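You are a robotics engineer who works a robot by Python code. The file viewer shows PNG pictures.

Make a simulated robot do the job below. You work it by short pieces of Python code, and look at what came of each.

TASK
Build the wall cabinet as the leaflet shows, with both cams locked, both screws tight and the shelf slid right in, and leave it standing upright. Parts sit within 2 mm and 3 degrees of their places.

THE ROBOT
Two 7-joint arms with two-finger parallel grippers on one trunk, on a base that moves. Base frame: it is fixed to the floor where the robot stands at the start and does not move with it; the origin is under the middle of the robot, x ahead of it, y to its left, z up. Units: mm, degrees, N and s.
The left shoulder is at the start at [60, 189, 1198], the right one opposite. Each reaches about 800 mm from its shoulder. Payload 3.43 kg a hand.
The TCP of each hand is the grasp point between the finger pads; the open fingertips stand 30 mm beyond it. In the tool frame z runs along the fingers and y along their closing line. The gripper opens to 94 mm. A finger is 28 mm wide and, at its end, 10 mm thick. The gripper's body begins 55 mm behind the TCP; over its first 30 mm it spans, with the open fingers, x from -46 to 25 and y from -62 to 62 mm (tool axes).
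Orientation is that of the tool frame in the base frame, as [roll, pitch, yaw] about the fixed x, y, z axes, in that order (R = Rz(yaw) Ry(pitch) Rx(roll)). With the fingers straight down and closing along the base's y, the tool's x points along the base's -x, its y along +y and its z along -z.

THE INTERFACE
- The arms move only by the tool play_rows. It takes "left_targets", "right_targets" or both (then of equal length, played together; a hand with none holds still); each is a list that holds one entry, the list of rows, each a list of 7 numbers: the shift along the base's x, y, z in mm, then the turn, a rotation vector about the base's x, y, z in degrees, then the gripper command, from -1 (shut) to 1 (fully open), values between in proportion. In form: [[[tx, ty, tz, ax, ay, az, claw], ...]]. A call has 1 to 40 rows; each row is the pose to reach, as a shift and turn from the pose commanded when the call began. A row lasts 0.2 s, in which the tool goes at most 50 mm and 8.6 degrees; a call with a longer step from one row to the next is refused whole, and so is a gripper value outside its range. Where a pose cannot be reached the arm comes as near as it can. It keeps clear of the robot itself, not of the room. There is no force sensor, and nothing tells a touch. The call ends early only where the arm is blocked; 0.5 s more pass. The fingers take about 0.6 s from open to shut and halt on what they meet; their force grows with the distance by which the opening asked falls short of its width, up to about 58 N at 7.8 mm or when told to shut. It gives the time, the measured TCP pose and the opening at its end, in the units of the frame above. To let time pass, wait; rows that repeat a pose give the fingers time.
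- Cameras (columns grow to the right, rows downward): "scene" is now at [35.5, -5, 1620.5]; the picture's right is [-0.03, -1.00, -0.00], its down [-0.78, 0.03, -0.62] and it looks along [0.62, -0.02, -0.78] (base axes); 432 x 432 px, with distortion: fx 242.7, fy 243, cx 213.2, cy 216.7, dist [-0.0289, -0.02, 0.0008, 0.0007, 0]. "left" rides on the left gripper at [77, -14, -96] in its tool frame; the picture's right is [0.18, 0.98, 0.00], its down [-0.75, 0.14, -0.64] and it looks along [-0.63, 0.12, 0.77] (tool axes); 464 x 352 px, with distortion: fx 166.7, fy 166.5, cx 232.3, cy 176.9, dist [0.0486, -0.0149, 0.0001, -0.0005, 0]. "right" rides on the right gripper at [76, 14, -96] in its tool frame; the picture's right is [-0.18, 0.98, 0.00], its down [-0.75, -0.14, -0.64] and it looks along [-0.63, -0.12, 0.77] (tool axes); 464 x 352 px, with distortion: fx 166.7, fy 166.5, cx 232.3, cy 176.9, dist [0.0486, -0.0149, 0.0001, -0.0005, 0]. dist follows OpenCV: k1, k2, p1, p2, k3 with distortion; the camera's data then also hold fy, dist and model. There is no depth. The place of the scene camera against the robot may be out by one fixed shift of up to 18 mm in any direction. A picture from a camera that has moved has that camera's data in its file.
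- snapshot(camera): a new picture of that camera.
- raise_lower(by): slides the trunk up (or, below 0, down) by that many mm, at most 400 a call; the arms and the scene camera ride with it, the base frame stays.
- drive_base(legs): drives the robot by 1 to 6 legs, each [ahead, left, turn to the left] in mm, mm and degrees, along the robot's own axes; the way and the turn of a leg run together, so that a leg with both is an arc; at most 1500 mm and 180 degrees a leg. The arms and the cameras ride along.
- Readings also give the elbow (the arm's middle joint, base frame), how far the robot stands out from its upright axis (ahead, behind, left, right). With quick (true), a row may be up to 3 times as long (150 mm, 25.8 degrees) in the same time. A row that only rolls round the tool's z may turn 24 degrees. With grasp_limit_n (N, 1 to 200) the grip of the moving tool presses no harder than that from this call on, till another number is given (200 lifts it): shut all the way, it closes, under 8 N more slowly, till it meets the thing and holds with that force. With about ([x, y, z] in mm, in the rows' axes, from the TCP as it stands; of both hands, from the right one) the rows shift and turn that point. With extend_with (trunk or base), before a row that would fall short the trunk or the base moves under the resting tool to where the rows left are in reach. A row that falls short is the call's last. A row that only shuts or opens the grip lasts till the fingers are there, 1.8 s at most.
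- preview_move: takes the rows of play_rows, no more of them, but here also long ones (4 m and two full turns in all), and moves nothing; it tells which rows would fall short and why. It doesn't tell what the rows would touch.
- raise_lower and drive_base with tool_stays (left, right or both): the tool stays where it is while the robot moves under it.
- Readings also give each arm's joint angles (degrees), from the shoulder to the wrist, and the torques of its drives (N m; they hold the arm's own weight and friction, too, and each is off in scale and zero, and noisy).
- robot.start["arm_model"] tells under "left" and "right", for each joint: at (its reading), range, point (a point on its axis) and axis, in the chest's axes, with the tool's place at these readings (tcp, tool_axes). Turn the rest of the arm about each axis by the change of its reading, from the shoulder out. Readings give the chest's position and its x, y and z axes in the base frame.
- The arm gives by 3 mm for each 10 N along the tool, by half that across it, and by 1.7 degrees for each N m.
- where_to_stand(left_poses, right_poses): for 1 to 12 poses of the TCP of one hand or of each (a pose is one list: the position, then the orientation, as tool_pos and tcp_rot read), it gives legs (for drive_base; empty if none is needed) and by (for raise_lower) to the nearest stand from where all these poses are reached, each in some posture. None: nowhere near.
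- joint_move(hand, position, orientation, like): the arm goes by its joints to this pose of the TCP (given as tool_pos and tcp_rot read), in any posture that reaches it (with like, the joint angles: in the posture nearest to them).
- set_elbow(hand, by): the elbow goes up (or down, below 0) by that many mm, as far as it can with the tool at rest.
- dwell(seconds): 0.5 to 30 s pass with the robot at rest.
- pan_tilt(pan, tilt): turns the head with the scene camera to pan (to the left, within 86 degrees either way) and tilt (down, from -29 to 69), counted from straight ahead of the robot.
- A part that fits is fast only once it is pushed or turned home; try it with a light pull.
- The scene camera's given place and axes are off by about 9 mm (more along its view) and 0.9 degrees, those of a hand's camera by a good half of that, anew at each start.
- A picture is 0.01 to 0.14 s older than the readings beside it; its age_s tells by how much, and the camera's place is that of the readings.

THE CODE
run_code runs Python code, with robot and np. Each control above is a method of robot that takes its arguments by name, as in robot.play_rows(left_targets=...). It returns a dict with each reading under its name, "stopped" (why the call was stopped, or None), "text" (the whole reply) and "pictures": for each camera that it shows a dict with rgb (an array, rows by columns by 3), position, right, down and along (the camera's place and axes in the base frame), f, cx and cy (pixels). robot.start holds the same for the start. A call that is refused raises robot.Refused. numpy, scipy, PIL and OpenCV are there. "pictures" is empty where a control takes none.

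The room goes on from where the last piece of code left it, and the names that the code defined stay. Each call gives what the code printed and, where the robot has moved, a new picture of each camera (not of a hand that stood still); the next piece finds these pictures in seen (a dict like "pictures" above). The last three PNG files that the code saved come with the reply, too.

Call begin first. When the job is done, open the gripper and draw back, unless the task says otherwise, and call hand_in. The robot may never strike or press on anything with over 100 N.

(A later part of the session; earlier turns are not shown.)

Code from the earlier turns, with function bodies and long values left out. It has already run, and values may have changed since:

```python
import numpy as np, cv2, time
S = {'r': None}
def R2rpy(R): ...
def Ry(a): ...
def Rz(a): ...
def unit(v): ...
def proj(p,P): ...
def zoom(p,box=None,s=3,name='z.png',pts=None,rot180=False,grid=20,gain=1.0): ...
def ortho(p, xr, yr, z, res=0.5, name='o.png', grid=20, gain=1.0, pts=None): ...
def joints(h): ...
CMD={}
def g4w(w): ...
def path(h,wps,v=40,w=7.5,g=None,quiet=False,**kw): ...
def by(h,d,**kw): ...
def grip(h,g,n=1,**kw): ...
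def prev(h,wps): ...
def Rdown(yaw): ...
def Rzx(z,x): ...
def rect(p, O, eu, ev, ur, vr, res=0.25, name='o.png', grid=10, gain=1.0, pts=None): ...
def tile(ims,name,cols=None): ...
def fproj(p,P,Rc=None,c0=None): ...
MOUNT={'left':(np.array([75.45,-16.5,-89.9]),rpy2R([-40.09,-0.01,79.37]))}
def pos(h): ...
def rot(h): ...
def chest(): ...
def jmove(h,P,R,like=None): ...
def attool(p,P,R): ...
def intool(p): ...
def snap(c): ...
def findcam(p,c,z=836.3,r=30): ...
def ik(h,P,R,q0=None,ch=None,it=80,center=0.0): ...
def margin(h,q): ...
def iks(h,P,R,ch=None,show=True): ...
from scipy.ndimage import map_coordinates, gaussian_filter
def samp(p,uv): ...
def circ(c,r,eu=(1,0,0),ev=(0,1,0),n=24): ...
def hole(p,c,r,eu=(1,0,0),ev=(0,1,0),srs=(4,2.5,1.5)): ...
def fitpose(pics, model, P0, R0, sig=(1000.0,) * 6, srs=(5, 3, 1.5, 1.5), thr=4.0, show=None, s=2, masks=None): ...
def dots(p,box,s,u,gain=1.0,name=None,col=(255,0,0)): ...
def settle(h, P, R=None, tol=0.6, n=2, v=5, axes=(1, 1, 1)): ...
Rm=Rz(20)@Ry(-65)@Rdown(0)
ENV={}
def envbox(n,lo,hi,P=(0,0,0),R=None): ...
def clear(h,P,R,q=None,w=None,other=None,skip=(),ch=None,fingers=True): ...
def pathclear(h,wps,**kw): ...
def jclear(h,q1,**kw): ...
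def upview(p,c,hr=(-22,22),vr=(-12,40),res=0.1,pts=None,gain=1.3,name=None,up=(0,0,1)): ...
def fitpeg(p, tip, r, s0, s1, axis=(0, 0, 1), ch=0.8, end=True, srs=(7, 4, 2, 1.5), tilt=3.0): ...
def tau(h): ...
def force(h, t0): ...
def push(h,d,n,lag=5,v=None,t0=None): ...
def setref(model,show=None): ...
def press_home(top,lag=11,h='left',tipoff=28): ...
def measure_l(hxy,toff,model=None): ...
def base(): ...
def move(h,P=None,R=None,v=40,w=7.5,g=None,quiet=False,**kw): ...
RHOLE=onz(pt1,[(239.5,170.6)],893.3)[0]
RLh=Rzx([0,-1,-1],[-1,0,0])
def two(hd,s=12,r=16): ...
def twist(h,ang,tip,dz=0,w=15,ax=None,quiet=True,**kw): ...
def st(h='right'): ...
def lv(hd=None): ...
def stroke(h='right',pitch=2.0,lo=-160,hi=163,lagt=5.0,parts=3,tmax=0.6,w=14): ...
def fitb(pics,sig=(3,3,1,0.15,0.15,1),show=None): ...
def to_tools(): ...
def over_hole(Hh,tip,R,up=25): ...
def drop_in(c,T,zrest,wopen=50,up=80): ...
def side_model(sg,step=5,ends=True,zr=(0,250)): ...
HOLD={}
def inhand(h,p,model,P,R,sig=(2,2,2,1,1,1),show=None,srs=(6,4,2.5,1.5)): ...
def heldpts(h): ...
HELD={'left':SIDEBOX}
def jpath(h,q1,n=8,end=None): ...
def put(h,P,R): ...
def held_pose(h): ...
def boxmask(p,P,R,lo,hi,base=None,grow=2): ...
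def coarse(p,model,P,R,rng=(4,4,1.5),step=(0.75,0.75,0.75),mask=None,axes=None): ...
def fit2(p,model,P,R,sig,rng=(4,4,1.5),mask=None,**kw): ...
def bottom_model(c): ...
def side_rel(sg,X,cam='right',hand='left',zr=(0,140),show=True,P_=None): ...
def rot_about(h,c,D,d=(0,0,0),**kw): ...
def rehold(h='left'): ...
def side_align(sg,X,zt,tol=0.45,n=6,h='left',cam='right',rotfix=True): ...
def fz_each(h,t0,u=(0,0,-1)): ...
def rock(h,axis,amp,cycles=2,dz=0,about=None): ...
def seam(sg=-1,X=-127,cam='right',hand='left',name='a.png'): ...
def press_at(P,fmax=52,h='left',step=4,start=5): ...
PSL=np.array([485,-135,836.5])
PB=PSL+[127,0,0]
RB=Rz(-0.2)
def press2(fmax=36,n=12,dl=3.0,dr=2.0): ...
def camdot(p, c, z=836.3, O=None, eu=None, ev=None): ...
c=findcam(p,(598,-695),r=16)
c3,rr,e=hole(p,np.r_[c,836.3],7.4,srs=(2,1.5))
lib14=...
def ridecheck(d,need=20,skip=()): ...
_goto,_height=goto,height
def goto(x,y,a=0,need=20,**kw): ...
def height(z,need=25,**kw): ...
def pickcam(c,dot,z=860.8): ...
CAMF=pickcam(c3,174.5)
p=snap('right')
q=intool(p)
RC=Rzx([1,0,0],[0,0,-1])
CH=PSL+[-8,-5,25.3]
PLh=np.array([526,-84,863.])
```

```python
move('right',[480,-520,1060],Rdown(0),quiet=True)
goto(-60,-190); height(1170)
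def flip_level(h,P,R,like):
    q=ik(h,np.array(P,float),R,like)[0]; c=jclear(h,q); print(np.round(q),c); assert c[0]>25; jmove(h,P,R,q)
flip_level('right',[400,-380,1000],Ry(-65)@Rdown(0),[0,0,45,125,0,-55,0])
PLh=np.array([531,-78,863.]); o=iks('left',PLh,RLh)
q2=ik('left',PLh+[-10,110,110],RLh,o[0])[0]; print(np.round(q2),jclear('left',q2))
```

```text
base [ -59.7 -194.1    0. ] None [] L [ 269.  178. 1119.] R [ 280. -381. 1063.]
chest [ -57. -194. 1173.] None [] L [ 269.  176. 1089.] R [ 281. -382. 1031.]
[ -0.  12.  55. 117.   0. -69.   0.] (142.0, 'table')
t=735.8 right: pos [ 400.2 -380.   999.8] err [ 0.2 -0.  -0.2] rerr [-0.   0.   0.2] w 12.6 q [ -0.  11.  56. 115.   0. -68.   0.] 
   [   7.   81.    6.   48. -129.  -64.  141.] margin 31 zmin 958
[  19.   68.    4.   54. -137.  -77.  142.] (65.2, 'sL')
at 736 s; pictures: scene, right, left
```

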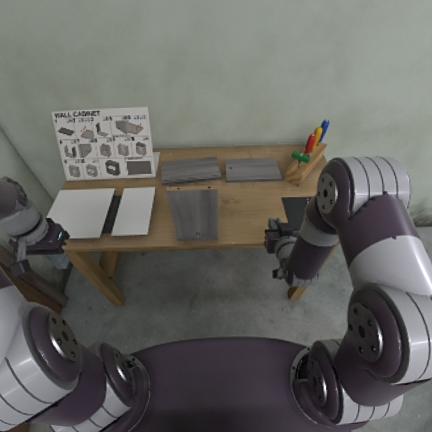

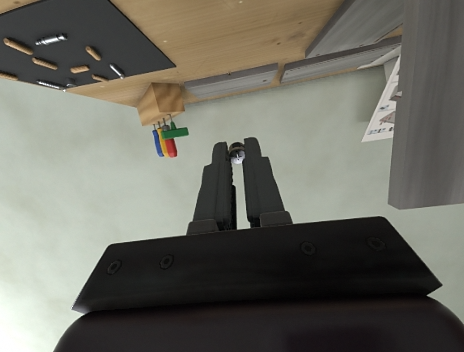

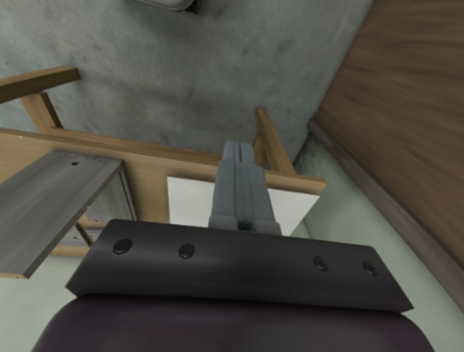

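```python
q2=ik('left',PLh+[-50,170,130],RLh,o[0])[0]; c_=jclear('left',q2); print(np.round(q2),c_); assert c_[0]>60
jmove('left',PLh+[-50,170,130],RLh,q2)
wp=[(PLh+[5,60,50],None),(PLh+[0,0,8],None)]; print(pathclear('left',wp,skip=('bottom',)))
path('left',wp,v=20)
push('left',[0,0,-3],8,lag=6.5)
wp=[([390,-300,900],RC),(CH-[37+50,0,0],RC)]; c_=pathclear('right',wp); print(c_,prev('right',wp)); assert c_[0][0]>15
path('right',wp,v=30); move('right',CH-[37+15,0,0],v=10)
pr=snap('right'); pl=snap('left')
P2,R2,i2=fit2(pr,side_model(-1,3,zr=(3,250)),PSL+[0,0,1.3],RB,(1.5,1.5,1.5,0.3,0.3,0.5),(3.75,3.75,3),show='b.png'); print(P2,R2rpy(R2),i2)
u=proj(pl,CH-[10,0,0])[0]; zoom(pl,(u[0]-45,u[1]-40,u[0]+45,u[1]+40),6,'a.png',gain=1.4)
```

```text
[  26.   62.    6.   60. -140.  -79.  136.] (108.7, 'white')
t=739.1 left: pos [480.8  92.9 992. ] err [-0.2  0.9 -1. ] rerr [0.1 0.  0. ] w 0.0 q [  27.   63.    5.   61. -140.  -79.  136.] 
((10.3, 'sL'), 'ikerr', 0.0, 'margin', 25, array([   7.,   80.,    5.,   49., -129.,  -64.,  141.]))
t=742.0 left: pos [529.9 -80.2 867.6] err [-1.1 -2.2 -3.4] rerr [ 0.1  0.1 -0. ] w 0.0 q [   7.   79.    6.   50. -129.  -64.  141.] 
cmd 3.0 went 0.7 lag -0.6 pos [530.5 -77.8 867.4] F [-3.  0.  1.] w 0.0
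cmd 6.0 went 4.5 lag -1.3 pos [530.7 -77.4 863.7] F [-1.  1. -1.] w 0.0
cmd 9.0 went 4.5 lag 1.6 pos [530.7 -77.4 863.6] F [-2.  1. -7.] w 0.0
cmd 12.0 went 4.5 lag 4.7 pos [531.3 -77.4 863.7] F [  4.   2. -13.] w 0.0
cmd 15.0 went 4.9 lag 7.3 pos [530.6 -77.5 863.3] F [  4.   2. -19.] w 0.0
((46.0, 'table'), 'ikerr', 0.0, 'margin', 11, array([-52.,  65.,  57.,  56.,  53., -89.,  -1.])) every row is in reach
t=748.4 right: pos [ 390.  -141.3  861. ] err [-0.  -1.3 -0.8] rerr [-0.1  0.1 -0.1] w 12.6 q [-52.  65.  57.  56.  53. -89.  -1.] 
t=749.7 right: pos [ 425.9 -141.2  861.2] err [ 0.9 -1.2 -0.6] rerr [-0.1  0.1 -0.1] w 12.6 q [-48.  67.  54.  54.  48. -86.  -4.] 
[ 484.71 -135.67  838.48] [ 0.21  0.05 -0.04] {'n': 67, 'inl': 63, 'med': 0.08, 'sd': array([0.22, 0.22, 0.38, 0.14, 0.23, 0.37])}
at 750 s; pictures: scene, right, left, b.png, a.png
```

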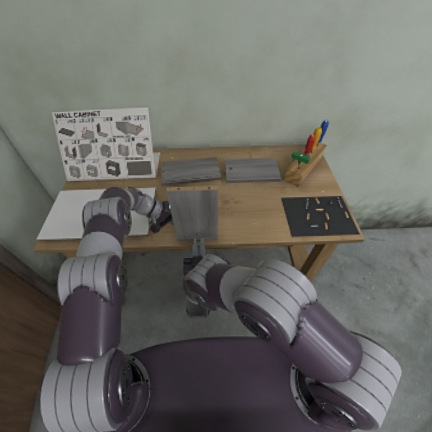

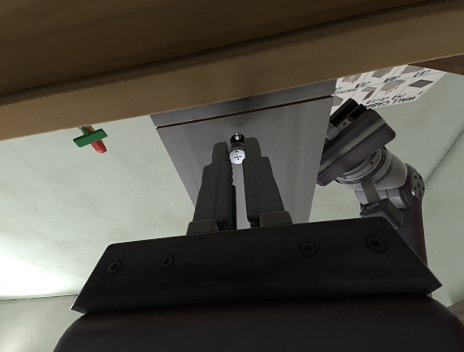

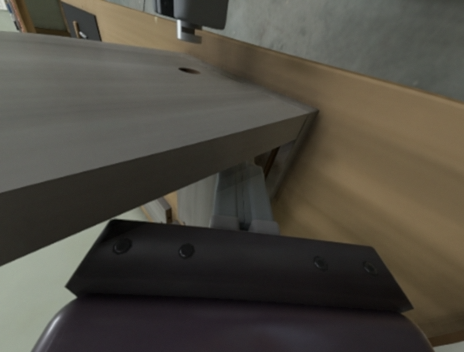

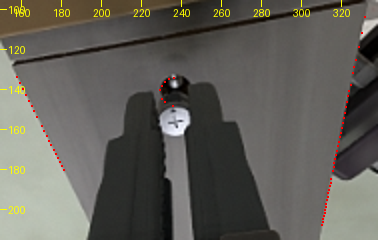

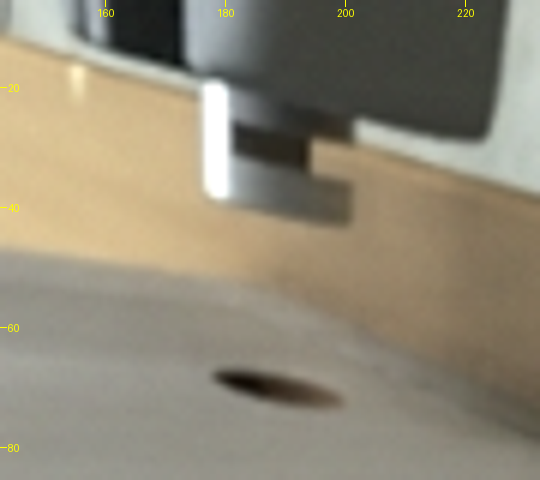

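```python
EX=np.array([1.,0,0]);EY=np.array([0,1.,0]);EZ=np.array([0,0,1.])
def cam_ref():
    # hole as each camera sees it, while it is not hidden
    pl=snap('left'); c,rr,e=hole(pl,CH,7.5,EY,EZ,srs=(5,3,2,1.5)); S['pl0']=pl; S['chl']=c; print('left hole',c,rr,e)
def cam_meas(show=True):
    pr=snap('right'); pl=attool(snap('left'),S['pl0']['tp'],S['pl0']['tR'])
    P2,R2,i2=fit2(pr,side_model(SG,3,zr=(-1,250)),PSW,RSW,(1.5,1.5,1.5,0.2,0.2,0.3),(3,3,3)); hr=P2+R2@[8*SG,-5,24]
    f,rr,e=hole(pr,pr['tp']+pr['tR']@[CAMF[0],0,CAMF[2]],7.2,EY,EZ,srs=(2.5,1.5))
    dk=f+[12,0,0]-hr
    t,ev_,x,med,pts=fitpeg(pl,S['chl']+dk,7.4,0.3,2.8,axis=-EX,ch=0.2,srs=(4,2,1.5),tilt=0.3); dl=t-S['chl']
    dz=(dl@ev_-dk[1]*ev_[1])/ev_[2]
    print('right cam',dk,'| left cam lateral',round(dl@ev_,2),'axial',round(dl[0],2),'e',ev_,'-> dy',round(dk[1],2),'dz',round(dz,2),round(med,2))
    if show:
        a=upview(pl,S['chl'],hr=(-15,15),vr=(-8,28),res=0.08,up=-EX,pts=np.r_[pts,circ(S['chl'],7.5,EY,EZ)[0]])
        b=dots(pr,(220,125,255,170),10,fproj(pr,np.r_[circ(f,rr,EY,EZ)[0],circ(hr,7.5,EY,EZ)[0]]),1.6); tile([a,b],'a.png')
    return np.array([dl[0],dk[1],dz])
SG=-1; PSW=P2.copy(); RSW=R2.copy(); CH=P2+R2@[-8,-5,24]
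cam_ref(); d=cam_meas()
```

```text
left hole [ 476.73 -138.21  866.63] 9.196164921300186 0.9574835529569823
right cam [-13.62  -1.29   0.96] | left cam lateral 2.08 axial -12.79 e [ 0.    0.52 -0.85] -> dy -1.29 dz -3.22 0.03
at 750 s; pictures: a.png
```

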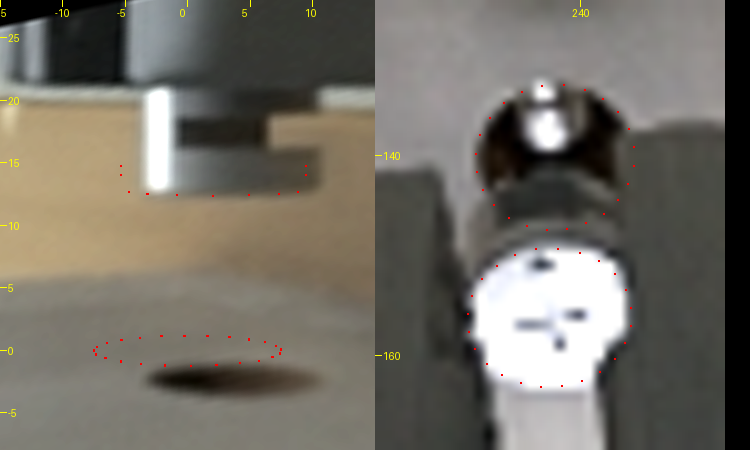

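```python
ev_=np.array([0,0.52,-0.85]); S['chl']=S['chl']+3.8*ev_+2.4*EX; CAMF=np.array([0.3,0,24.0])
by('right',[11.5,1.0,0.3],v=4,quiet=True); d=cam_meas()
```

```text
right cam [-3.37  0.18  0.39] | left cam lateral 0.79 axial -4.07 e [ 0.    0.55 -0.83] -> dy 0.18 dz -0.82 0.09
at 751 s; pictures: scene, right, a.png
```

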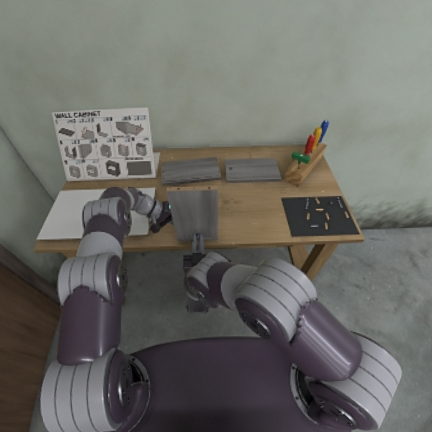

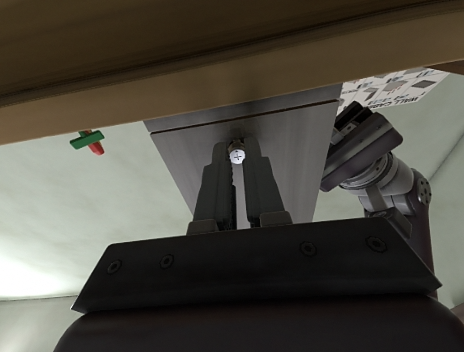

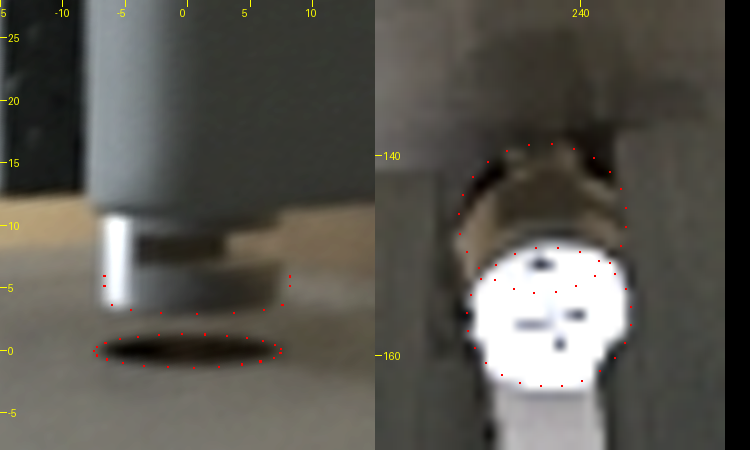

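```python
push('right',[2,0,0],7,lag=2.5)
pl=attool(snap('left'),S['pl0']['tp'],S['pl0']['tR']); upview(pl,S['chl'],hr=(-15,15),vr=(-8,22),res=0.08,up=-EX,name='a.png')
```

```text
cmd 2.0 went 0.7 lag -0.2 pos [ 438.7 -138.7  862.2] F [-0.  1. -0.] w 12.6
cmd 4.0 went 3.1 lag -0.6 pos [ 441.1 -140.5  861.6] F [ 1.  2. -3.] w 12.6
cmd 6.0 went 4.9 lag -0.5 pos [ 443.  -139.9  861.6] F [-1.  0.  1.] w 12.6
cmd 8.0 went 6.7 lag -0.2 pos [ 444.7 -141.1  862.3] F [ 4.  2. -0.] w 12.6
cmd 10.0 went 8.3 lag 0.1 pos [ 446.4 -140.6  862. ] F [-0. -1.  9.] w 12.6
cmd 12.0 went 10.9 lag -0.4 pos [ 448.9 -140.1  861.6] F [3. 2. 3.] w 12.6
cmd 14.0 went 12.6 lag -0.2 pos [ 450.7 -140.3  862.6] F [5. 2. 3.] w 12.6
at 756 s; pictures: scene, right, a.png
```

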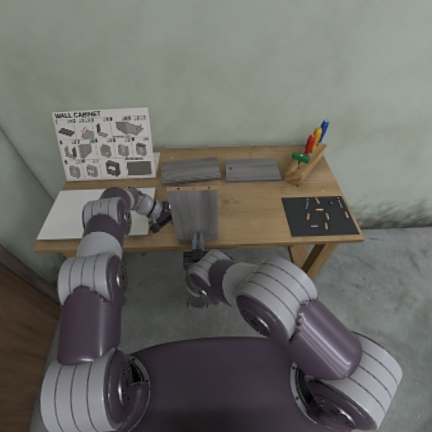

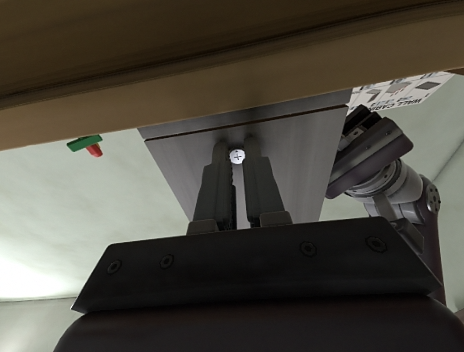

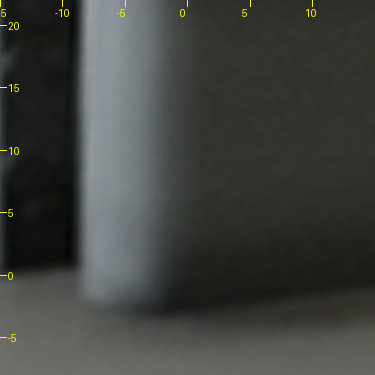

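```python
by('right',[-1,0,0],quiet=True); grip('right',g4w(26),3,quiet=True); by('right',[-22,0,0],v=8,quiet=True)
def lview(): return upview(attool(snap('left'),S['pl0']['tp'],S['pl0']['tR']),S['chl'],hr=(-15,15),vr=(-8,18),res=0.08,up=-EX)
i1=lview()
grip('right',-1,3,quiet=True); by('right',[14,0,0],v=5,quiet=True)
push('right',[2,0,0],9,lag=4)
by('right',[-45,0,0],v=10,quiet=True); i2=lview()
grip('right',g4w(40),3,quiet=True)
pr=snap('right'); P2,R2,inf=fit2(pr,side_model(SG,3,zr=(-1,250)),PSW,RSW,(1.5,1.5,1.5,0.2,0.2,0.3),(3,3,3)); print(P2)
i3=rect(pr,P2+R2@[-8,-5,24],-EY,EZ,(-15,15),(-13,13),0.08,None,5,1.2); tile([i1,i2,i3],'a.png')
```

```text
cmd 2.0 went 1.2 lag -0.6 pos [ 444.1 -139.8  863.1] F [-2. -2.  4.] w 0.2
cmd 4.0 went 3.2 lag -0.6 pos [ 446.1 -139.6  861.5] F [-3. -2.  5.] w 0.2
cmd 6.0 went 4.6 lag -0.0 pos [ 447.5 -139.4  861.7] F [ 0. -4.  8.] w 0.2
cmd 8.0 went 6.1 lag 0.5 pos [ 449.  -139.3  862.7] F [-2. -2.  8.] w 0.2
cmd 10.0 went 6.8 lag 1.8 pos [ 449.7 -139.7  862.8] F [ 8. -4.  2.] w 0.2
cmd 12.0 went 8.4 lag 2.2 pos [ 451.3 -139.4  862. ] F [ 7. -5.  5.] w 0.2
cmd 14.0 went 10.7 lag 1.9 pos [ 453.6 -139.2  863. ] F [ 3. -2.  7.] w 0.2
cmd 16.0 went 12.7 lag 1.9 pos [ 455.6 -139.8  862.7] F [ 7. -1.  4.] w 0.2
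cmd 18.0 went 12.7 lag 3.9 pos [ 455.6 -139.3  862.9] F [11. -7.  7.] w 0.2
[ 488.76 -135.11  836.41]
at 769 s; pictures: scene, right, left, a.png
```

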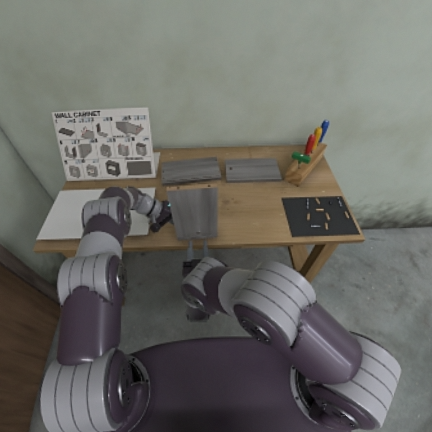

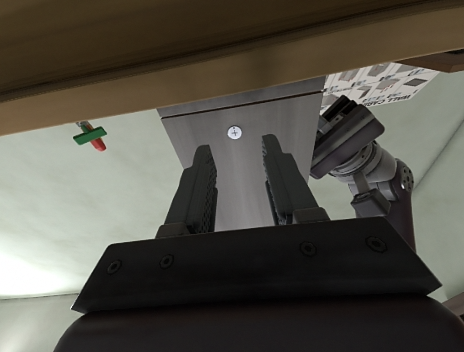

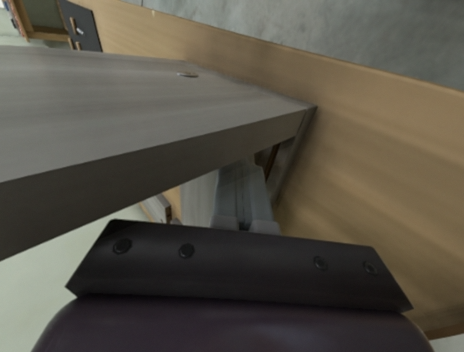

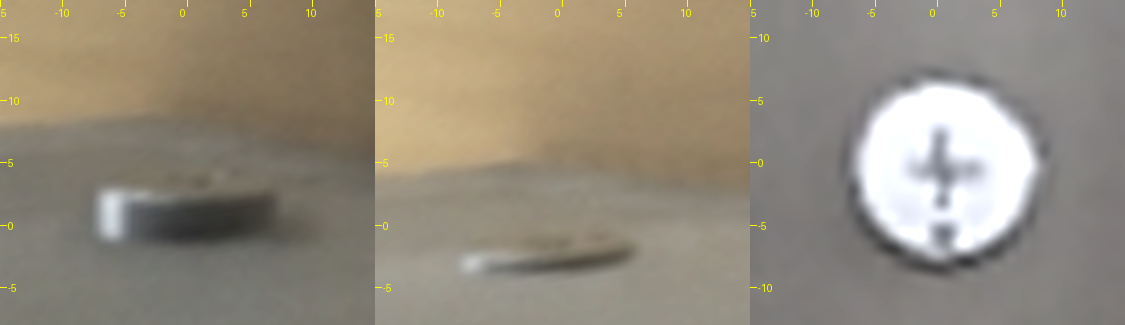

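```python
def setasm(Ps,Rs,sg=-1,gap=1.3):
    global PB,RB
    RB=Rz(R2rpy(Rs)[2]); PB=np.r_[(Ps-RB@[127*sg,0,0])[:2],836.5]
    envbox('bottom',(-135,-75,-16),(135,75,0),PB,RB)
    envbox('sL',(-135,-75,0),(-119,75,251),PB,RB)
    if 'sR' in ENV: envbox('sR',(119,-75,0),(135,75,251),PB,RB)
    print('PB',PB,R2rpy(RB)[2])
setasm(P2,R2)
def backstops(corner,h='left',n=4,xs=np.arange(0.1,0.55,0.07),zs=np.arange(0.3,0.9,0.1),rolls=range(-60,61,15),q0=None,ch=None):
    out=[]; F=np.array([[x,y,29.] for x in(-14,14) for y in(-9,9)]); q0=joints(h) if q0 is None else q0
    for zx in xs:
        for zz in zs:
            if zx*zx+zz*zz>0.95: continue
            z=np.array([-zx,-np.sqrt(1-zx*zx-zz*zz),-zz])
            for a in rolls:
                R=Rzx(z,[-1,0,0])@Rz(a); G=F@R.T; k=G[:,0].argmin()
                P=np.array([corner[0]-G[k,0],corner[1]-G[k,1],corner[2]-G[:,2].min()])
                c=clear(h,P,R,None,0,False,fingers=False)
                if c[0]<6: continue
                q,e1,e2=ik(h,P,R,q0,ch)
                if e1>1 or e2>.5: continue
                c=clear(h,P,R,q,0,False,ch=ch,fingers=False); out.append((min(c[0],20)+min(margin(h,q),12),P,R,q,c,a))
    out.sort(key=lambda o:-o[0])
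    for o in out[:n]: print(round(o[0]),o[1].round(),o[2][:,2].round(2),o[5],o[3].round(),o[4],'cam',(o[1]+o[2]@MOUNT[h][0]).round())
    return out
corner=PB+RB@[-119,-3,0]; o=backstops(corner)
```

```text
PB [ 615.76 -134.93  836.5 ] 0.08082452237154777
at 769 s; pictures: none, as the robot has not moved
```

```python
for b in ((-60,-190,1170),(0,-230,1200)):
    for dy in (-3,8,18):
        print(b,dy); o=backstops(PB+RB@[-119,dy,0],n=2,xs=np.arange(0.1,0.75,0.07),zs=np.arange(0.25,0.9,0.1),rolls=range(-180,180,15),ch=(np.array(b,float),np.eye(3)))
```

```text
(-60, -190, 1170) -3
(-60, -190, 1170) 8
(-60, -190, 1170) 18
19 [517. -93. 864.] [-0.24 -0.72 -0.65] 0 [   6.  108.  -13.   18. -136.  -92.  160.] (6.8, 'sL') cam [466. -25. 947.]
(0, -230, 1200) -3
14 [ 522. -118.  866.] [-0.45 -0.61 -0.65] -180 [   5.  115.  -14.   12. -144. -102.  -19.] (4.0, 'sL') cam [630. -74. 889.]
-16 [ 522. -120.  868.] [-0.45 -0.48 -0.75] -180 [   2.  122.  -21.    3. -151. -106.   -9.] (-17.0, 'sL') cam [630. -81. 898.]
(0, -230, 1200) 8
24 [ 519. -103.  862.] [-0.31 -0.78 -0.55] 0 [  10.   95.    1.   38. -135.  -87.  140.] (11.9, 'sL') cam [475. -24. 939.]
22 [ 521. -104.  863.] [-0.38 -0.74 -0.55] 0 [   9.  104.   -6.   27. -138.  -95.  147.] (10.3, 'sL') cam [485. -24. 943.]
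(0, -230, 1200) 18
25 [519. -93. 862.] [-0.31 -0.78 -0.55] 0 [  11.   95.    0.   37. -136.  -88.  140.] (13.2, 'table') cam [475. -14. 939.]
24 [521. -94. 863.] [-0.38 -0.74 -0.55] 0 [  10.  106.   -7.   25. -138.  -97.  147.] (12.4, 'table') cam [485. -14. 943.]
at 769 s; pictures: none, as the robot has not moved
```

```python
by('left',[0,0,16],v=6,quiet=True); by('left',[-20,130,60],v=25,quiet=True); by('left',[-60,30,30],quiet=True)
move('right',[350,-140,862],quiet=True,g=-1)
goto(5,-230,need=12); height(1200,need=12)
o=backstops(PB+RB@[-119,8,0],n=2,xs=[0.24,0.31],zs=[0.5,0.55,0.6],rolls=[-8,0,8]); _,PBK,RBK,_,_,_=o[0]
wp=[(PBK+[10,110,70],RBK),(PBK+[12,40,30],None),(PBK+[8,0,8],None)]; c_=pathclear('left',wp,fingers=False); print(c_,pathclear('left',wp)[0],prev('left',wp))
print(prev('right',[([322,-140,862],RC)]))
```

```text
base [   7.5 -227.8    0.1] None [] L [515.  48. 962.] R [ 414. -174.  863.]
chest [   8. -227. 1200.] None [] L [516.  48. 986.] R [ 415. -175.  887.]
24 [ 519. -103.  862.] [-0.31 -0.78 -0.55] 0 [  10.   91.    3.   42. -135.  -84.  138.] (11.9, 'sL') cam [475. -24. 939.]
22 [ 517. -102.  862.] [-0.24 -0.8  -0.55] 0 [  11.   86.    7.   48. -131.  -79.  133.] (9.5, 'sL') cam [466. -24. 935.]
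((11.9, 'sL'), 'ikerr', 0.0, 'margin', 15, array([  10.,   92.,    2.,   40., -135.,  -86.,  140.])) (6.6, 'bottom') every row is in reach
right hand would fall short: row 1 (row 1: the arm would meet the robot's body; short by 80.0 mm and 0.0 degrees; the last pose is in reach with the trunk moved by -100.0 mm; with extend_with the robot looks for a place from which the rows are in reach)
at 778 s; pictures: scene, right, left
```

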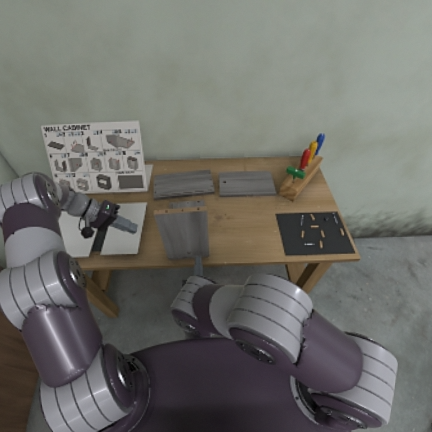

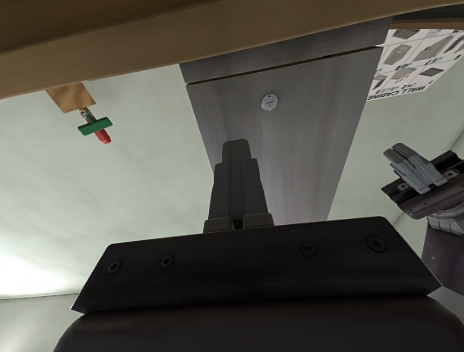

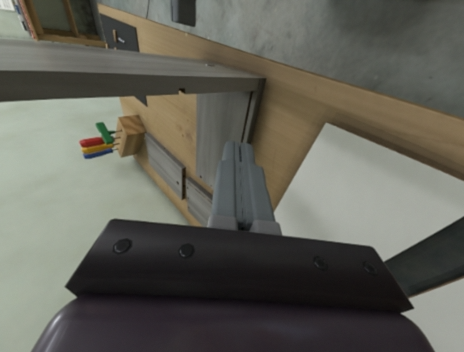

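```python
path('left',wp,v=15)
push('left',[0,0,-3],7,lag=4.5)
push('left',[-2,0,0],6,lag=1.3)
CH=PB+RB@[-135,-5,25.3]
move('right',CH-[28+8,0,0],RC,v=12)
push('right',[2,0,0],10,lag=6)
by('right',[-45,0,0],v=8,quiet=True)
pl=snap('left'); upview(pl,CH,hr=(-15,15),vr=(-10,16),res=0.08,up=-EX,name='a.png')
```

```text
t=781.1 left: pos [ 526.5 -101.7  872.4] err [-0.5  1.3  2.1] rerr [ 0.1  0.3 -0. ] w 0.0 q [  10.   91.    3.   41. -135.  -86.  140.] 
cmd 3.0 went 3.0 lag 2.0 pos [ 526.9 -102.6  869.3] F [-9. -1.  6.] w 0.0
cmd 6.0 went 4.7 lag 3.3 pos [ 528.3 -103.8  867.6] F [-7. -1.  4.] w 0.0
cmd 9.0 went 8.9 lag 2.1 pos [ 527.5 -102.2  863.4] F [-3. -1.  0.] w 0.0
cmd 12.0 went 8.9 lag 5.1 pos [ 527.1 -102.5  863.4] F [ 0. -4. -7.] w 0.0
cmd 2.0 went 0.1 lag 2.0 pos [ 527.  -102.   862.9] F [-7.  1. -1.] w 0.0
t=786.3 right: pos [ 444.2 -139.6  861.4] err [-0.6  0.5 -0.4] rerr [ 0.1 -0.3 -0.1] w 0.0 q [-58.  79.  33.  68.  58. -90.   0.] 
cmd 2.0 went 3.8 lag -1.5 pos [ 448.3 -139.1  861.9] F [-1.  0. -0.] w 0.0
cmd 4.0 went 4.8 lag -0.5 pos [ 449.3 -141.2  862.2] F [ 0.  2. -4.] w 0.0
cmd 6.0 went 6.9 lag -0.7 pos [ 451.4 -140.2  861.5] F [-0.  3. -3.] w 0.0
cmd 8.0 went 7.4 lag 0.8 pos [ 451.9 -140.5  861.6] F [ 2. -1.  2.] w 0.0
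cmd 10.0 went 8.5 lag 1.7 pos [ 453.  -140.2  861.4] F [ 7.  4. -4.] w 0.0
cmd 12.0 went 10.1 lag 2.1 pos [ 454.7 -140.3  861.8] F [11. -2.  2.] w 0.0
cmd 14.0 went 10.9 lag 3.4 pos [ 455.4 -140.9  860.9] F [13.  2. -4.] w 0.0
cmd 16.0 went 14.7 lag 1.5 pos [ 459.2 -140.9  861.6] F [11.  3. -6.] w 0.0
cmd 18.0 went 15.3 lag 2.9 pos [ 459.8 -140.3  861.6] F [13.  2. -3.] w 0.0
cmd 20.0 went 17.1 lag 3.2 pos [ 461.6 -139.8  861.2] F [14.  2. -3.] w 0.0
at 796 s; pictures: scene, right, left, a.png
```

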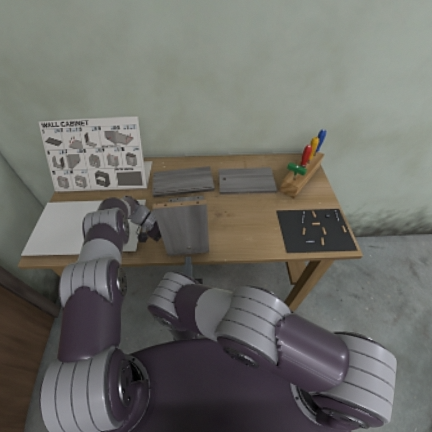

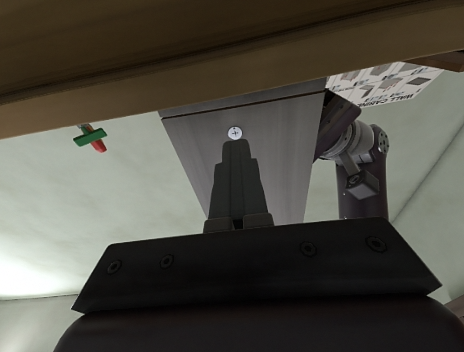

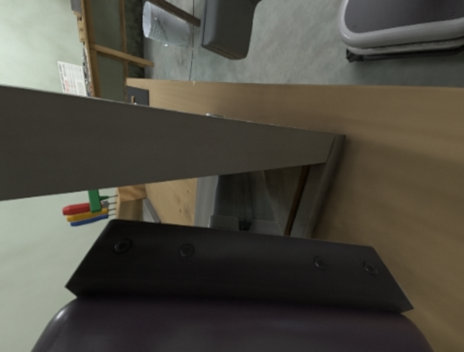

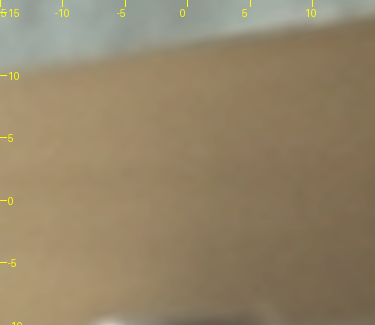

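```python
by('right',[40,0,0],v=10,quiet=True); tl=tau('left')
push('right',[2,0,0],9,lag=7); print('left',force('left',tl).round(),pos('left'))
by('right',[-45,0,0],v=8,quiet=True)
pr=snap('right'); P2,R2,inf=fit2(pr,side_model(SG,3,zr=(-1,250)),PB+[-127+9,0,1.3],RB,(2.5,1.5,1.5,0.2,0.2,0.8),(4.5,3,3)); print(P2,R2rpy(R2),inf); setasm(P2,R2)
CH=P2+R2@[-8,-5,24]
pl=snap('left'); upview(pl,CH,hr=(-15,15),vr=(-10,16),res=0.08,up=-EX,name='a.png')
```

```text
cmd 2.0 went 0.0 lag 1.4 pos [ 460.4 -140.3  861.5] F [ 3. -4.  3.] w 0.0
cmd 4.0 went 0.4 lag 3.0 pos [ 460.8 -140.5  861.4] F [ 7. -4.  3.] w 0.0
cmd 6.0 went 1.6 lag 3.8 pos [ 461.9 -140.3  861.1] F [11. -1.  1.] w 0.0
cmd 8.0 went 2.6 lag 4.8 pos [ 463.  -139.9  861.3] F [14. -2.  2.] w 0.0
cmd 10.0 went 3.6 lag 5.8 pos [ 464.  -140.4  860.9] F [19. -2. -0.] w 0.0
cmd 12.0 went 6.1 lag 5.3 pos [ 466.4 -139.   861.4] F [15. -5.  9.] w 0.0
cmd 14.0 went 6.0 lag 7.4 pos [ 466.4 -139.7  861.6] F [20. -3.  1.] w 0.0
left [-19.   0.   8.] [ 533.3  -101.27  863.2 ]
[ 498.25 -134.87  840.51] [ 0.12 -0.03  0.28] {'n': 138, 'inl': 107, 'med': 0.15, 'sd': array([0.2 , 0.25, 0.11, 0.09, 0.15, 0.39])}
PB [ 625.25 -134.26  836.5 ] 0.27663927634856883
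at 803 s; pictures: scene, right, a.png
```

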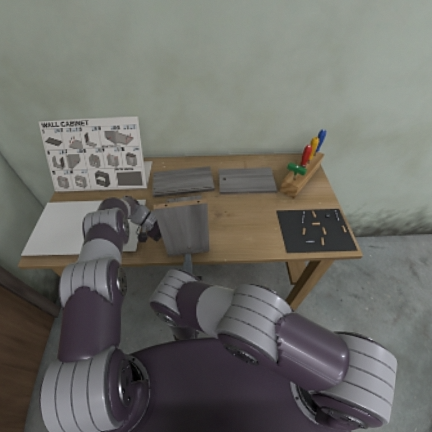

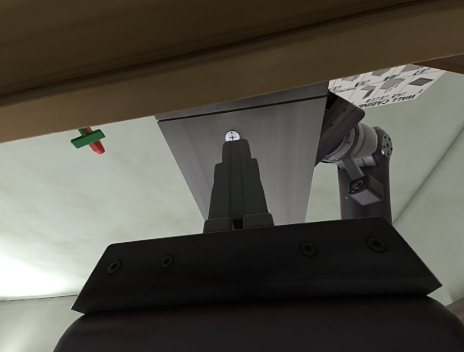

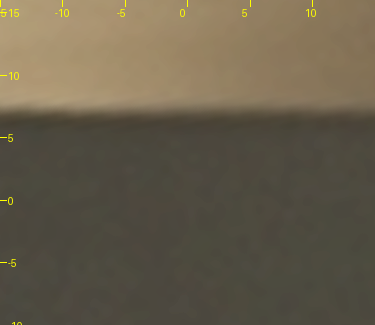

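```python
by('left',[12,0,14],v=6,quiet=True); by('left',[0,75,25],v=15,quiet=True); move('left',CMD['left'][0]+[-45,0,-10],RLh,v=15)
pl=snap('left'); pr=snap('right')
P2,R2,inf=fitpose([pl,pr],side_model(SG,3,zr=(-1,250)),PB+[-127+1.5,0,1.5],RB,(2.5,1.5,1,0.2,0.2,0.8),srs=(6,4,2.5,1.5)); print(P2,R2rpy(R2),inf); setasm(P2,R2)
CH=P2+R2@[-8,-5,24]; upview(pl,CH,hr=(-15,15),vr=(-10,16),res=0.08,up=-EX,name='a.png',pts=circ(CH,7.5,EY,EZ)[0])
```

```text
t=806.8 left: pos [492.4 -28.1 888.5] err [ 0.4 -0.2  1.2] rerr [-0.1  0.  -0.1] w 0.0 q [  20.   59.   20.   74. -129.  -59.  120.] 
[ 499.94 -135.18  838.07] [0.1  0.12 5.15] {'n': 202, 'inl': 152, 'med': 0.18, 'sd': array([0.11, 0.12, 0.08, 0.07, 0.08, 0.08])}
PB [ 626.43 -123.79  836.5 ] 5.1465903692116175
at 807 s; pictures: scene, left, a.png
```

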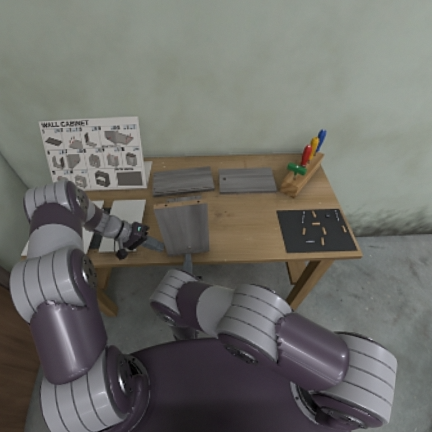

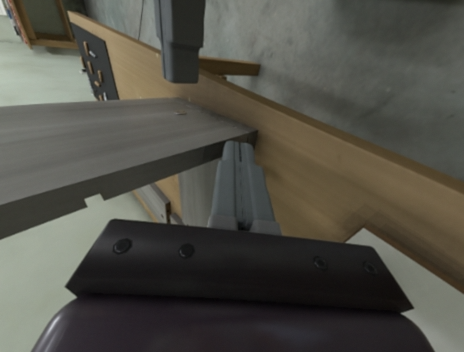

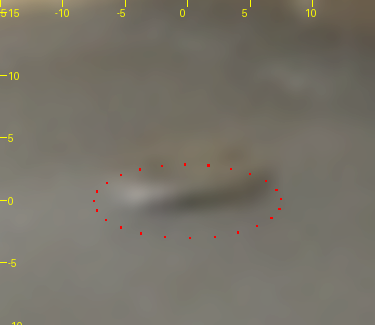

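```python
by('left',[-10,60,60],quiet=True); by('left',[-40,60,100],quiet=True)
q=ik('left',np.array([330,130,1120.]),Rdown(20),[30,10,20,120,0,35,0])[0]; print(jclear('left',q))
jmove('left',[330,130,1120.],Rdown(20),q)
wp=[([420,-300,900],RC),([450,-400,1040],Ry(-65)@Rdown(0))]; print(pathclear('right',wp),prev('right',wp)); path('right',wp,quiet=True)
q=ik('right',np.array([380,-450,1060.]),Rdown(0),[0,10,20,115,0,35,0])[0]; print(jclear('right',q)); jmove('right',[380,-450,1060.],Rdown(0),q)
def red_top(p,guess):
    res=0.2;r=20; im=np.array(ortho(p,(guess[0]-r,guess[0]+r),(guess[1]-r,guess[1]+r),guess[2],res,None,0)).astype(float)
    red=(im[...,0]>1.5*im[...,1]).astype(np.uint8); red=cv2.morphologyEx(red,cv2.MORPH_CLOSE,np.ones((41,41),np.uint8)); red=cv2.erode(red,np.ones((9,9),np.uint8))
    w=np.clip(im[...,2]-np.percentile(im[...,2][red>0],70)-25,0,None)*red; v,u=np.mgrid[:im.shape[0],:im.shape[1]]
    return np.array([guess[0]+r-(w*v).sum()/w.sum()*res,guess[1]+r-(w*u).sum()/w.sum()*res,guess[2]])
def get_red():
    move('right',[835,-615,1100],Rdown(-40.7),g=g4w(50),quiet=True)
    p=snap('right'); T=red_top(p,np.array([841,-623,1019.])); ax=unit(RHOLE-T); print('top',T,ax)
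    assert ax[2]<-0.997
    Rg=Rzx(ax,Rdown(-41)[:,0]); Pg=T+ax*35
    move('right',Pg-ax*75,Rg,quiet=True); settle('right',Pg-ax*75); by('right',ax*75,v=15,quiet=True); print(settle('right',Pg))
    grip('right',-1,grasp_limit_n=200); by('right',-ax*20,v=5,quiet=True); by('right',-ax*60,v=12,quiet=True); by('right',[0,0,80],v=20)
height(1400); goto(260,-400)
get_red()
```

```text
(121.1, 'arm')
t=812.1 left: pos [ 330.4  130.5 1118.5] err [ 0.4  0.5 -1.5] rerr [ 0.2 -0.2 -0.2] w 0.0 q [ 32.  -0.  21. 112.  -0.  47. -12.] 
((31.5, 'table'), 'ikerr', 0.0, 'margin', 3, array([ -4.,  28.,  24., 140.,   3., -77.,   1.])) every row is in reach
(144.8, 'sL')
t=817.2 right: pos [ 379.8 -450.3 1060.9] err [-0.2 -0.3  0.9] rerr [-0.1  0.2  0. ] w 0.0 q [  6.  14.  11. 122.  -0.  34.  -6.] 
chest [   8. -228. 1401.] None [] L [ 330.  131. 1336.] R [ 381. -450. 1275.]
base [ 260.6 -401.3    0.2] None [] L [ 587.  -44. 1337.] R [ 641. -625. 1274.]
top [ 839.48 -620.32 1019.  ] [ 0.02 -0.02 -1.  ]
[-0.53 -0.04 -0.23]
t=829.2 right: pos [ 839.9 -621.   985.3] err [-3.6  3.9  2.8] rerr [-0.2  0.1  0.1] w 26.9 q [ 4. 85.  5. 52. -3. 37. 40.] 
t=833.0 right: pos [ 838.  -617.8 1142.1] err [-4.2  5.1 -0.4] rerr [-0.2  0.3  0.1] w 26.7 q [ 3. 60.  6. 70. -2. 44. 40.]
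at 833 s; pictures: scene, right, left
```

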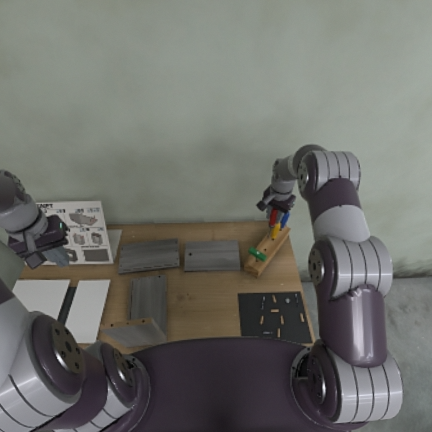

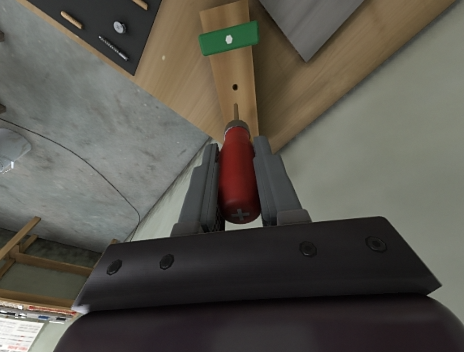

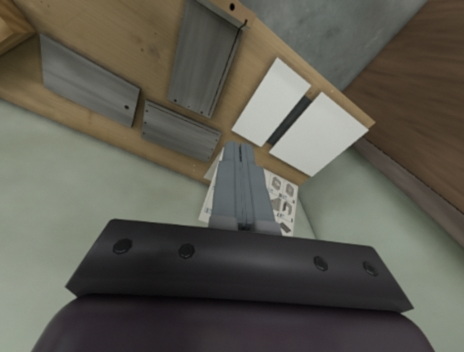

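```python
move('right',[640,-520,1230],Rdown(0),quiet=True)
aC=RB[:,0]; RCs=Rzx(aC,[0,0,-1]); Psd=CH-aC*175
for b in ((-80,-70,1150,-40),(-60,-100,1150,-35),(-100,-30,1120,-45),(-40,-130,1120,-30)):
    ch=(np.array(b[:3],float),Rz(b[3])); o=iks('right',Psd,RCs,ch,False); wr=Rz(b[3]).T@(Psd-aC*205-ch[0]); print(b,'wrist in robot',wr.round(),np.round(o[0]) if o else None)
    backstops(PB+RB@[-119,3,0],n=1,xs=[0.24,0.31,0.38,0.45],zs=[0.5,0.55,0.6],rolls=[-8,0,8],ch=ch,q0=np.array([40,90,0,40,-135,-85,140.]))
```

```text
(-80, -70, 1150, -40) wrist in robot [ 216.   44. -288.] [-56.  62.  50.  74.  11. -96.   1.]
21 [ 528. -106.  860.] [-0.24 -0.83 -0.5 ] 0 [  43.   74.   12.   61. -122.  -75.  131.] (8.6, 'table') cam [477. -24. 929.]
(-60, -100, 1150, -35) wrist in robot [ 186.   38. -288.] [-61.  59.  55.  75.  21. -98.   3.]
21 [ 528. -106.  860.] [-0.24 -0.83 -0.5 ] 0 [  40.   72.   13.   64. -123.  -75.  128.] (8.6, 'table') cam [477. -24. 929.]
(-100, -30, 1120, -45) wrist in robot [ 254.   49. -258.] [-51.  58.  45.  79.   0. -92.   0.]
21 [ 528. -106.  860.] [-0.24 -0.83 -0.5 ] 0 [  45.   71.   10.   62. -121.  -75.  134.] (8.6, 'table') cam [477. -24. 929.]
(-40, -130, 1120, -30) wrist in robot [ 156.   38. -258.] [-67.  44.  71.  70.  32. -95.   3.]
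21 [ 528. -106.  860.] [-0.24 -0.83 -0.5 ] 0 [  37.   66.   14.   69. -125.  -75.  127.] (8.6, 'table') cam [477. -24. 929.]
at 835 s; pictures: scene, right
```

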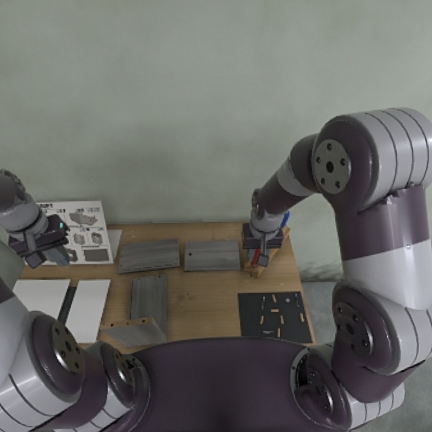

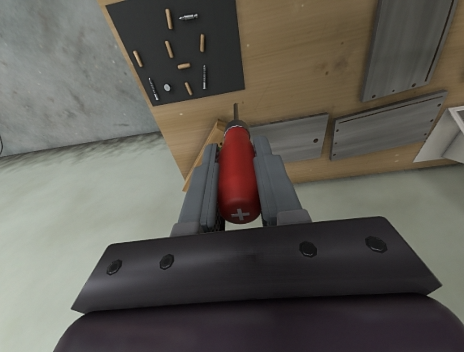

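```python
HELD['right']=(np.array([-14,-14,-40.]),np.array([14,14,160.])); HOLD['right']=(np.zeros(3),np.eye(3))
move('left',[560,20,1330],Rdown(40),quiet=True)
goto(-100,-60,-40); height(1140)
Rl=Rz(-40)@Ry(-65)@Rdown(0); Pl=chest()[0]+Rz(-40)@[480,-150,-170]
flip_level('right',Pl,Rl,[0,10,55,115,0,-65,0])
wp=[(CH-aC*230+[0,-100,20],RCs),(CH-aC*190,RCs)]; print(pathclear('right',wp),prev('right',wp))
```

```text
base [-105.4  -65.7  -39.3] None [] L [ 391.   74. 1329.] R [ 107. -392. 1233.]
chest [-107.  -64. 1143.] None [] L [ 392.   74. 1071.] R [ 107. -392.  972.]
[ -8.  12.  54. 112.   9. -64.  -0.] (175.6, 'table')
Traceback (most recent call last):
  File "code150", line 6, in <module>
    flip_level('right',Pl,Rl,[0,10,55,115,0,-65,0])
    ~~~~~~~~~~^^^^^^^^^^^^^^^^^^^^^^^^^^^^^^^^^^^^^
  File "code136", line 5, in flip_level
    q=ik(h,np.array(P,float),R,like)[0]; c=jclear(h,q); print(np.round(q),c); assert c[0]>25; jmove(h,P,R,q)
                                                                                              ~~~~~^^^^^^^^^
Refused: it found no way there; nothing moved
at 845 s; pictures: scene, right, left
```

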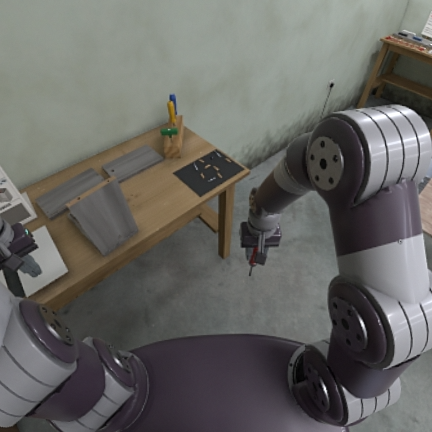

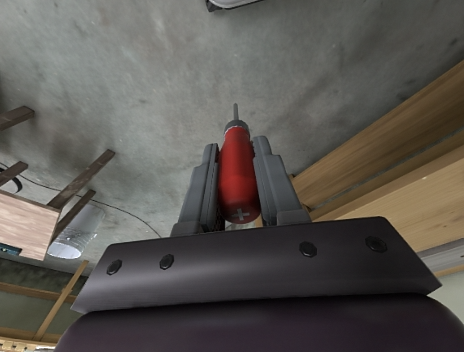

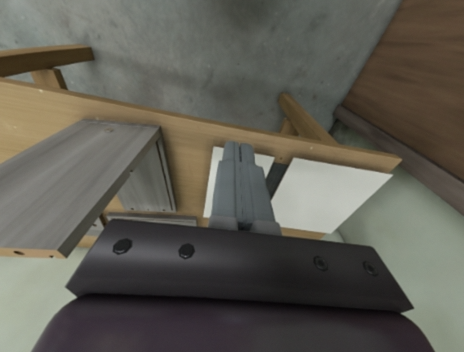

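```python
def flip(h,q234,q6,need=25,v=40,w=7.5):
    q0=joints(h); q1=np.r_[q0[0],q234,0,q6,q0[6]]
    if abs(q0[4])>1.0: path(h,jpath(h,np.r_[q0[:4],0,q0[5:]],3),quiet=True)
    c=jclear(h,q1); wl=jpath(h,q1,10); t=prev(h,wl); print(c,t); assert c[0]>need and t.startswith('every')
    path(h,wl,v=v,w=w)
def go(h,wp,need=15,v=35,w=7.5,g=None,**kw):
    c=pathclear(h,wp,**kw); t=prev(h,wp); print(c[0],'margin',c[4],c[5],t if not t.startswith('every') else '')
    assert c[0][0]>need and t.startswith('every'); return path(h,wp,v=v,w=w,g=g)
flip('right',[12,54,112],-64)
go('right',[(CH-aC*230+[0,-100,20],RCs),(CH-aC*195,RCs)])
o=backstops(PB+RB@[-119,3,0],n=1,xs=[0.24,0.31],zs=[0.5,0.55],rolls=[-8,0,8],q0=np.array([43,74,12,61,-122,-75,131.])); _,PBK,RBK,qBK,_,_=o[0]
q2=ik('left',PBK+[-70,170,120],RBK,qBK)[0]; print(q2,jclear('left',q2))
```

```text
(144.1, 'table') every row is in reach
t=847.2 right: pos [ 198.7 -436.9  980.1] err [ 0.  -0.2  0.8] rerr [ 0.4  0.2 -0.1] w 26.6 q [-14.  17.  45. 118.   1. -66.  14.] 
(27.6, 'table') margin 13 [-54.  59.  52.  75.   9. -95.   1.] 
t=850.0 right: pos [ 297.8 -156.9  861.2] err [-0.5  1.5 -0.9] rerr [0.1 0.3 0.3] w 26.6 q [-54.  58.  53.  74.   9. -94.   1.] 
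21 [ 528. -106.  860.] [-0.24 -0.83 -0.5 ] 0 [  41.   79.    8.   54. -123.  -78.  137.] (8.6, 'table') cam [477. -24. 929.]
[  62.21   53.31   12.23   74.82 -137.75  -87.79  127.85] (79.1, 'sL')
at 850 s; pictures: scene, right
```

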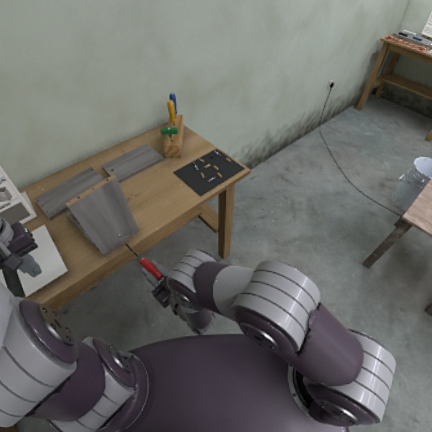

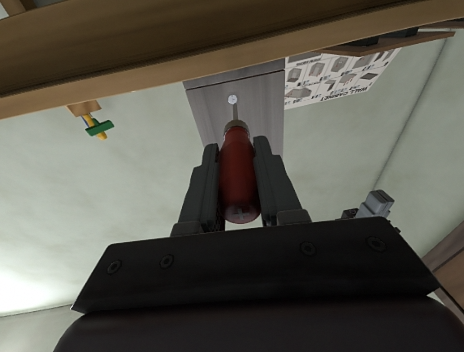

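```python
jmove('left',PBK+[-70,170,120],RBK,q2)
go('left',[(PBK+[-45,100,35],RLh)])
move('right',CH-aC*172,v=10)
pl=snap('left'); pr=snap('right'); u=proj(pl,CH-aC*10)[0]; v=proj(pr,CH)[0]
tile([zoom(pl,(u[0]-30,u[1]-30,u[0]+30,u[1]+30),9,None,grid=10,gain=1.3),zoom(pr,(v[0]-13,v[1]-11,v[0]+14,v[1]+16),20,None,grid=5,gain=1.0)],'a.png')
```

```text
t=853.1 left: pos [458.   65.2 979.4] err [-0.2  0.8 -1. ] rerr [-0.2  0.   0.2] w 0.0 q [  62.   54.   10.   76. -138.  -88.  128.] 
(26.1, 'sL') margin 28 [  52.   50.   18.   86. -123.  -55.  122.] 
t=855.0 left: pos [482.1  -5.8 894.9] err [-1.1 -0.3 -0.5] rerr [-0.   0.1  0.1] w 0.0 q [  52.   50.   18.   85. -123.  -55.  122.] 
t=856.1 right: pos [ 320.4 -154.7  859.7] err [-0.7  1.6 -2.4] rerr [0.  0.3 0.3] w 26.6 q [-53.  60.  50.  71.   9. -91.   0.]
at 856 s; pictures: scene, right, left, a.png
```

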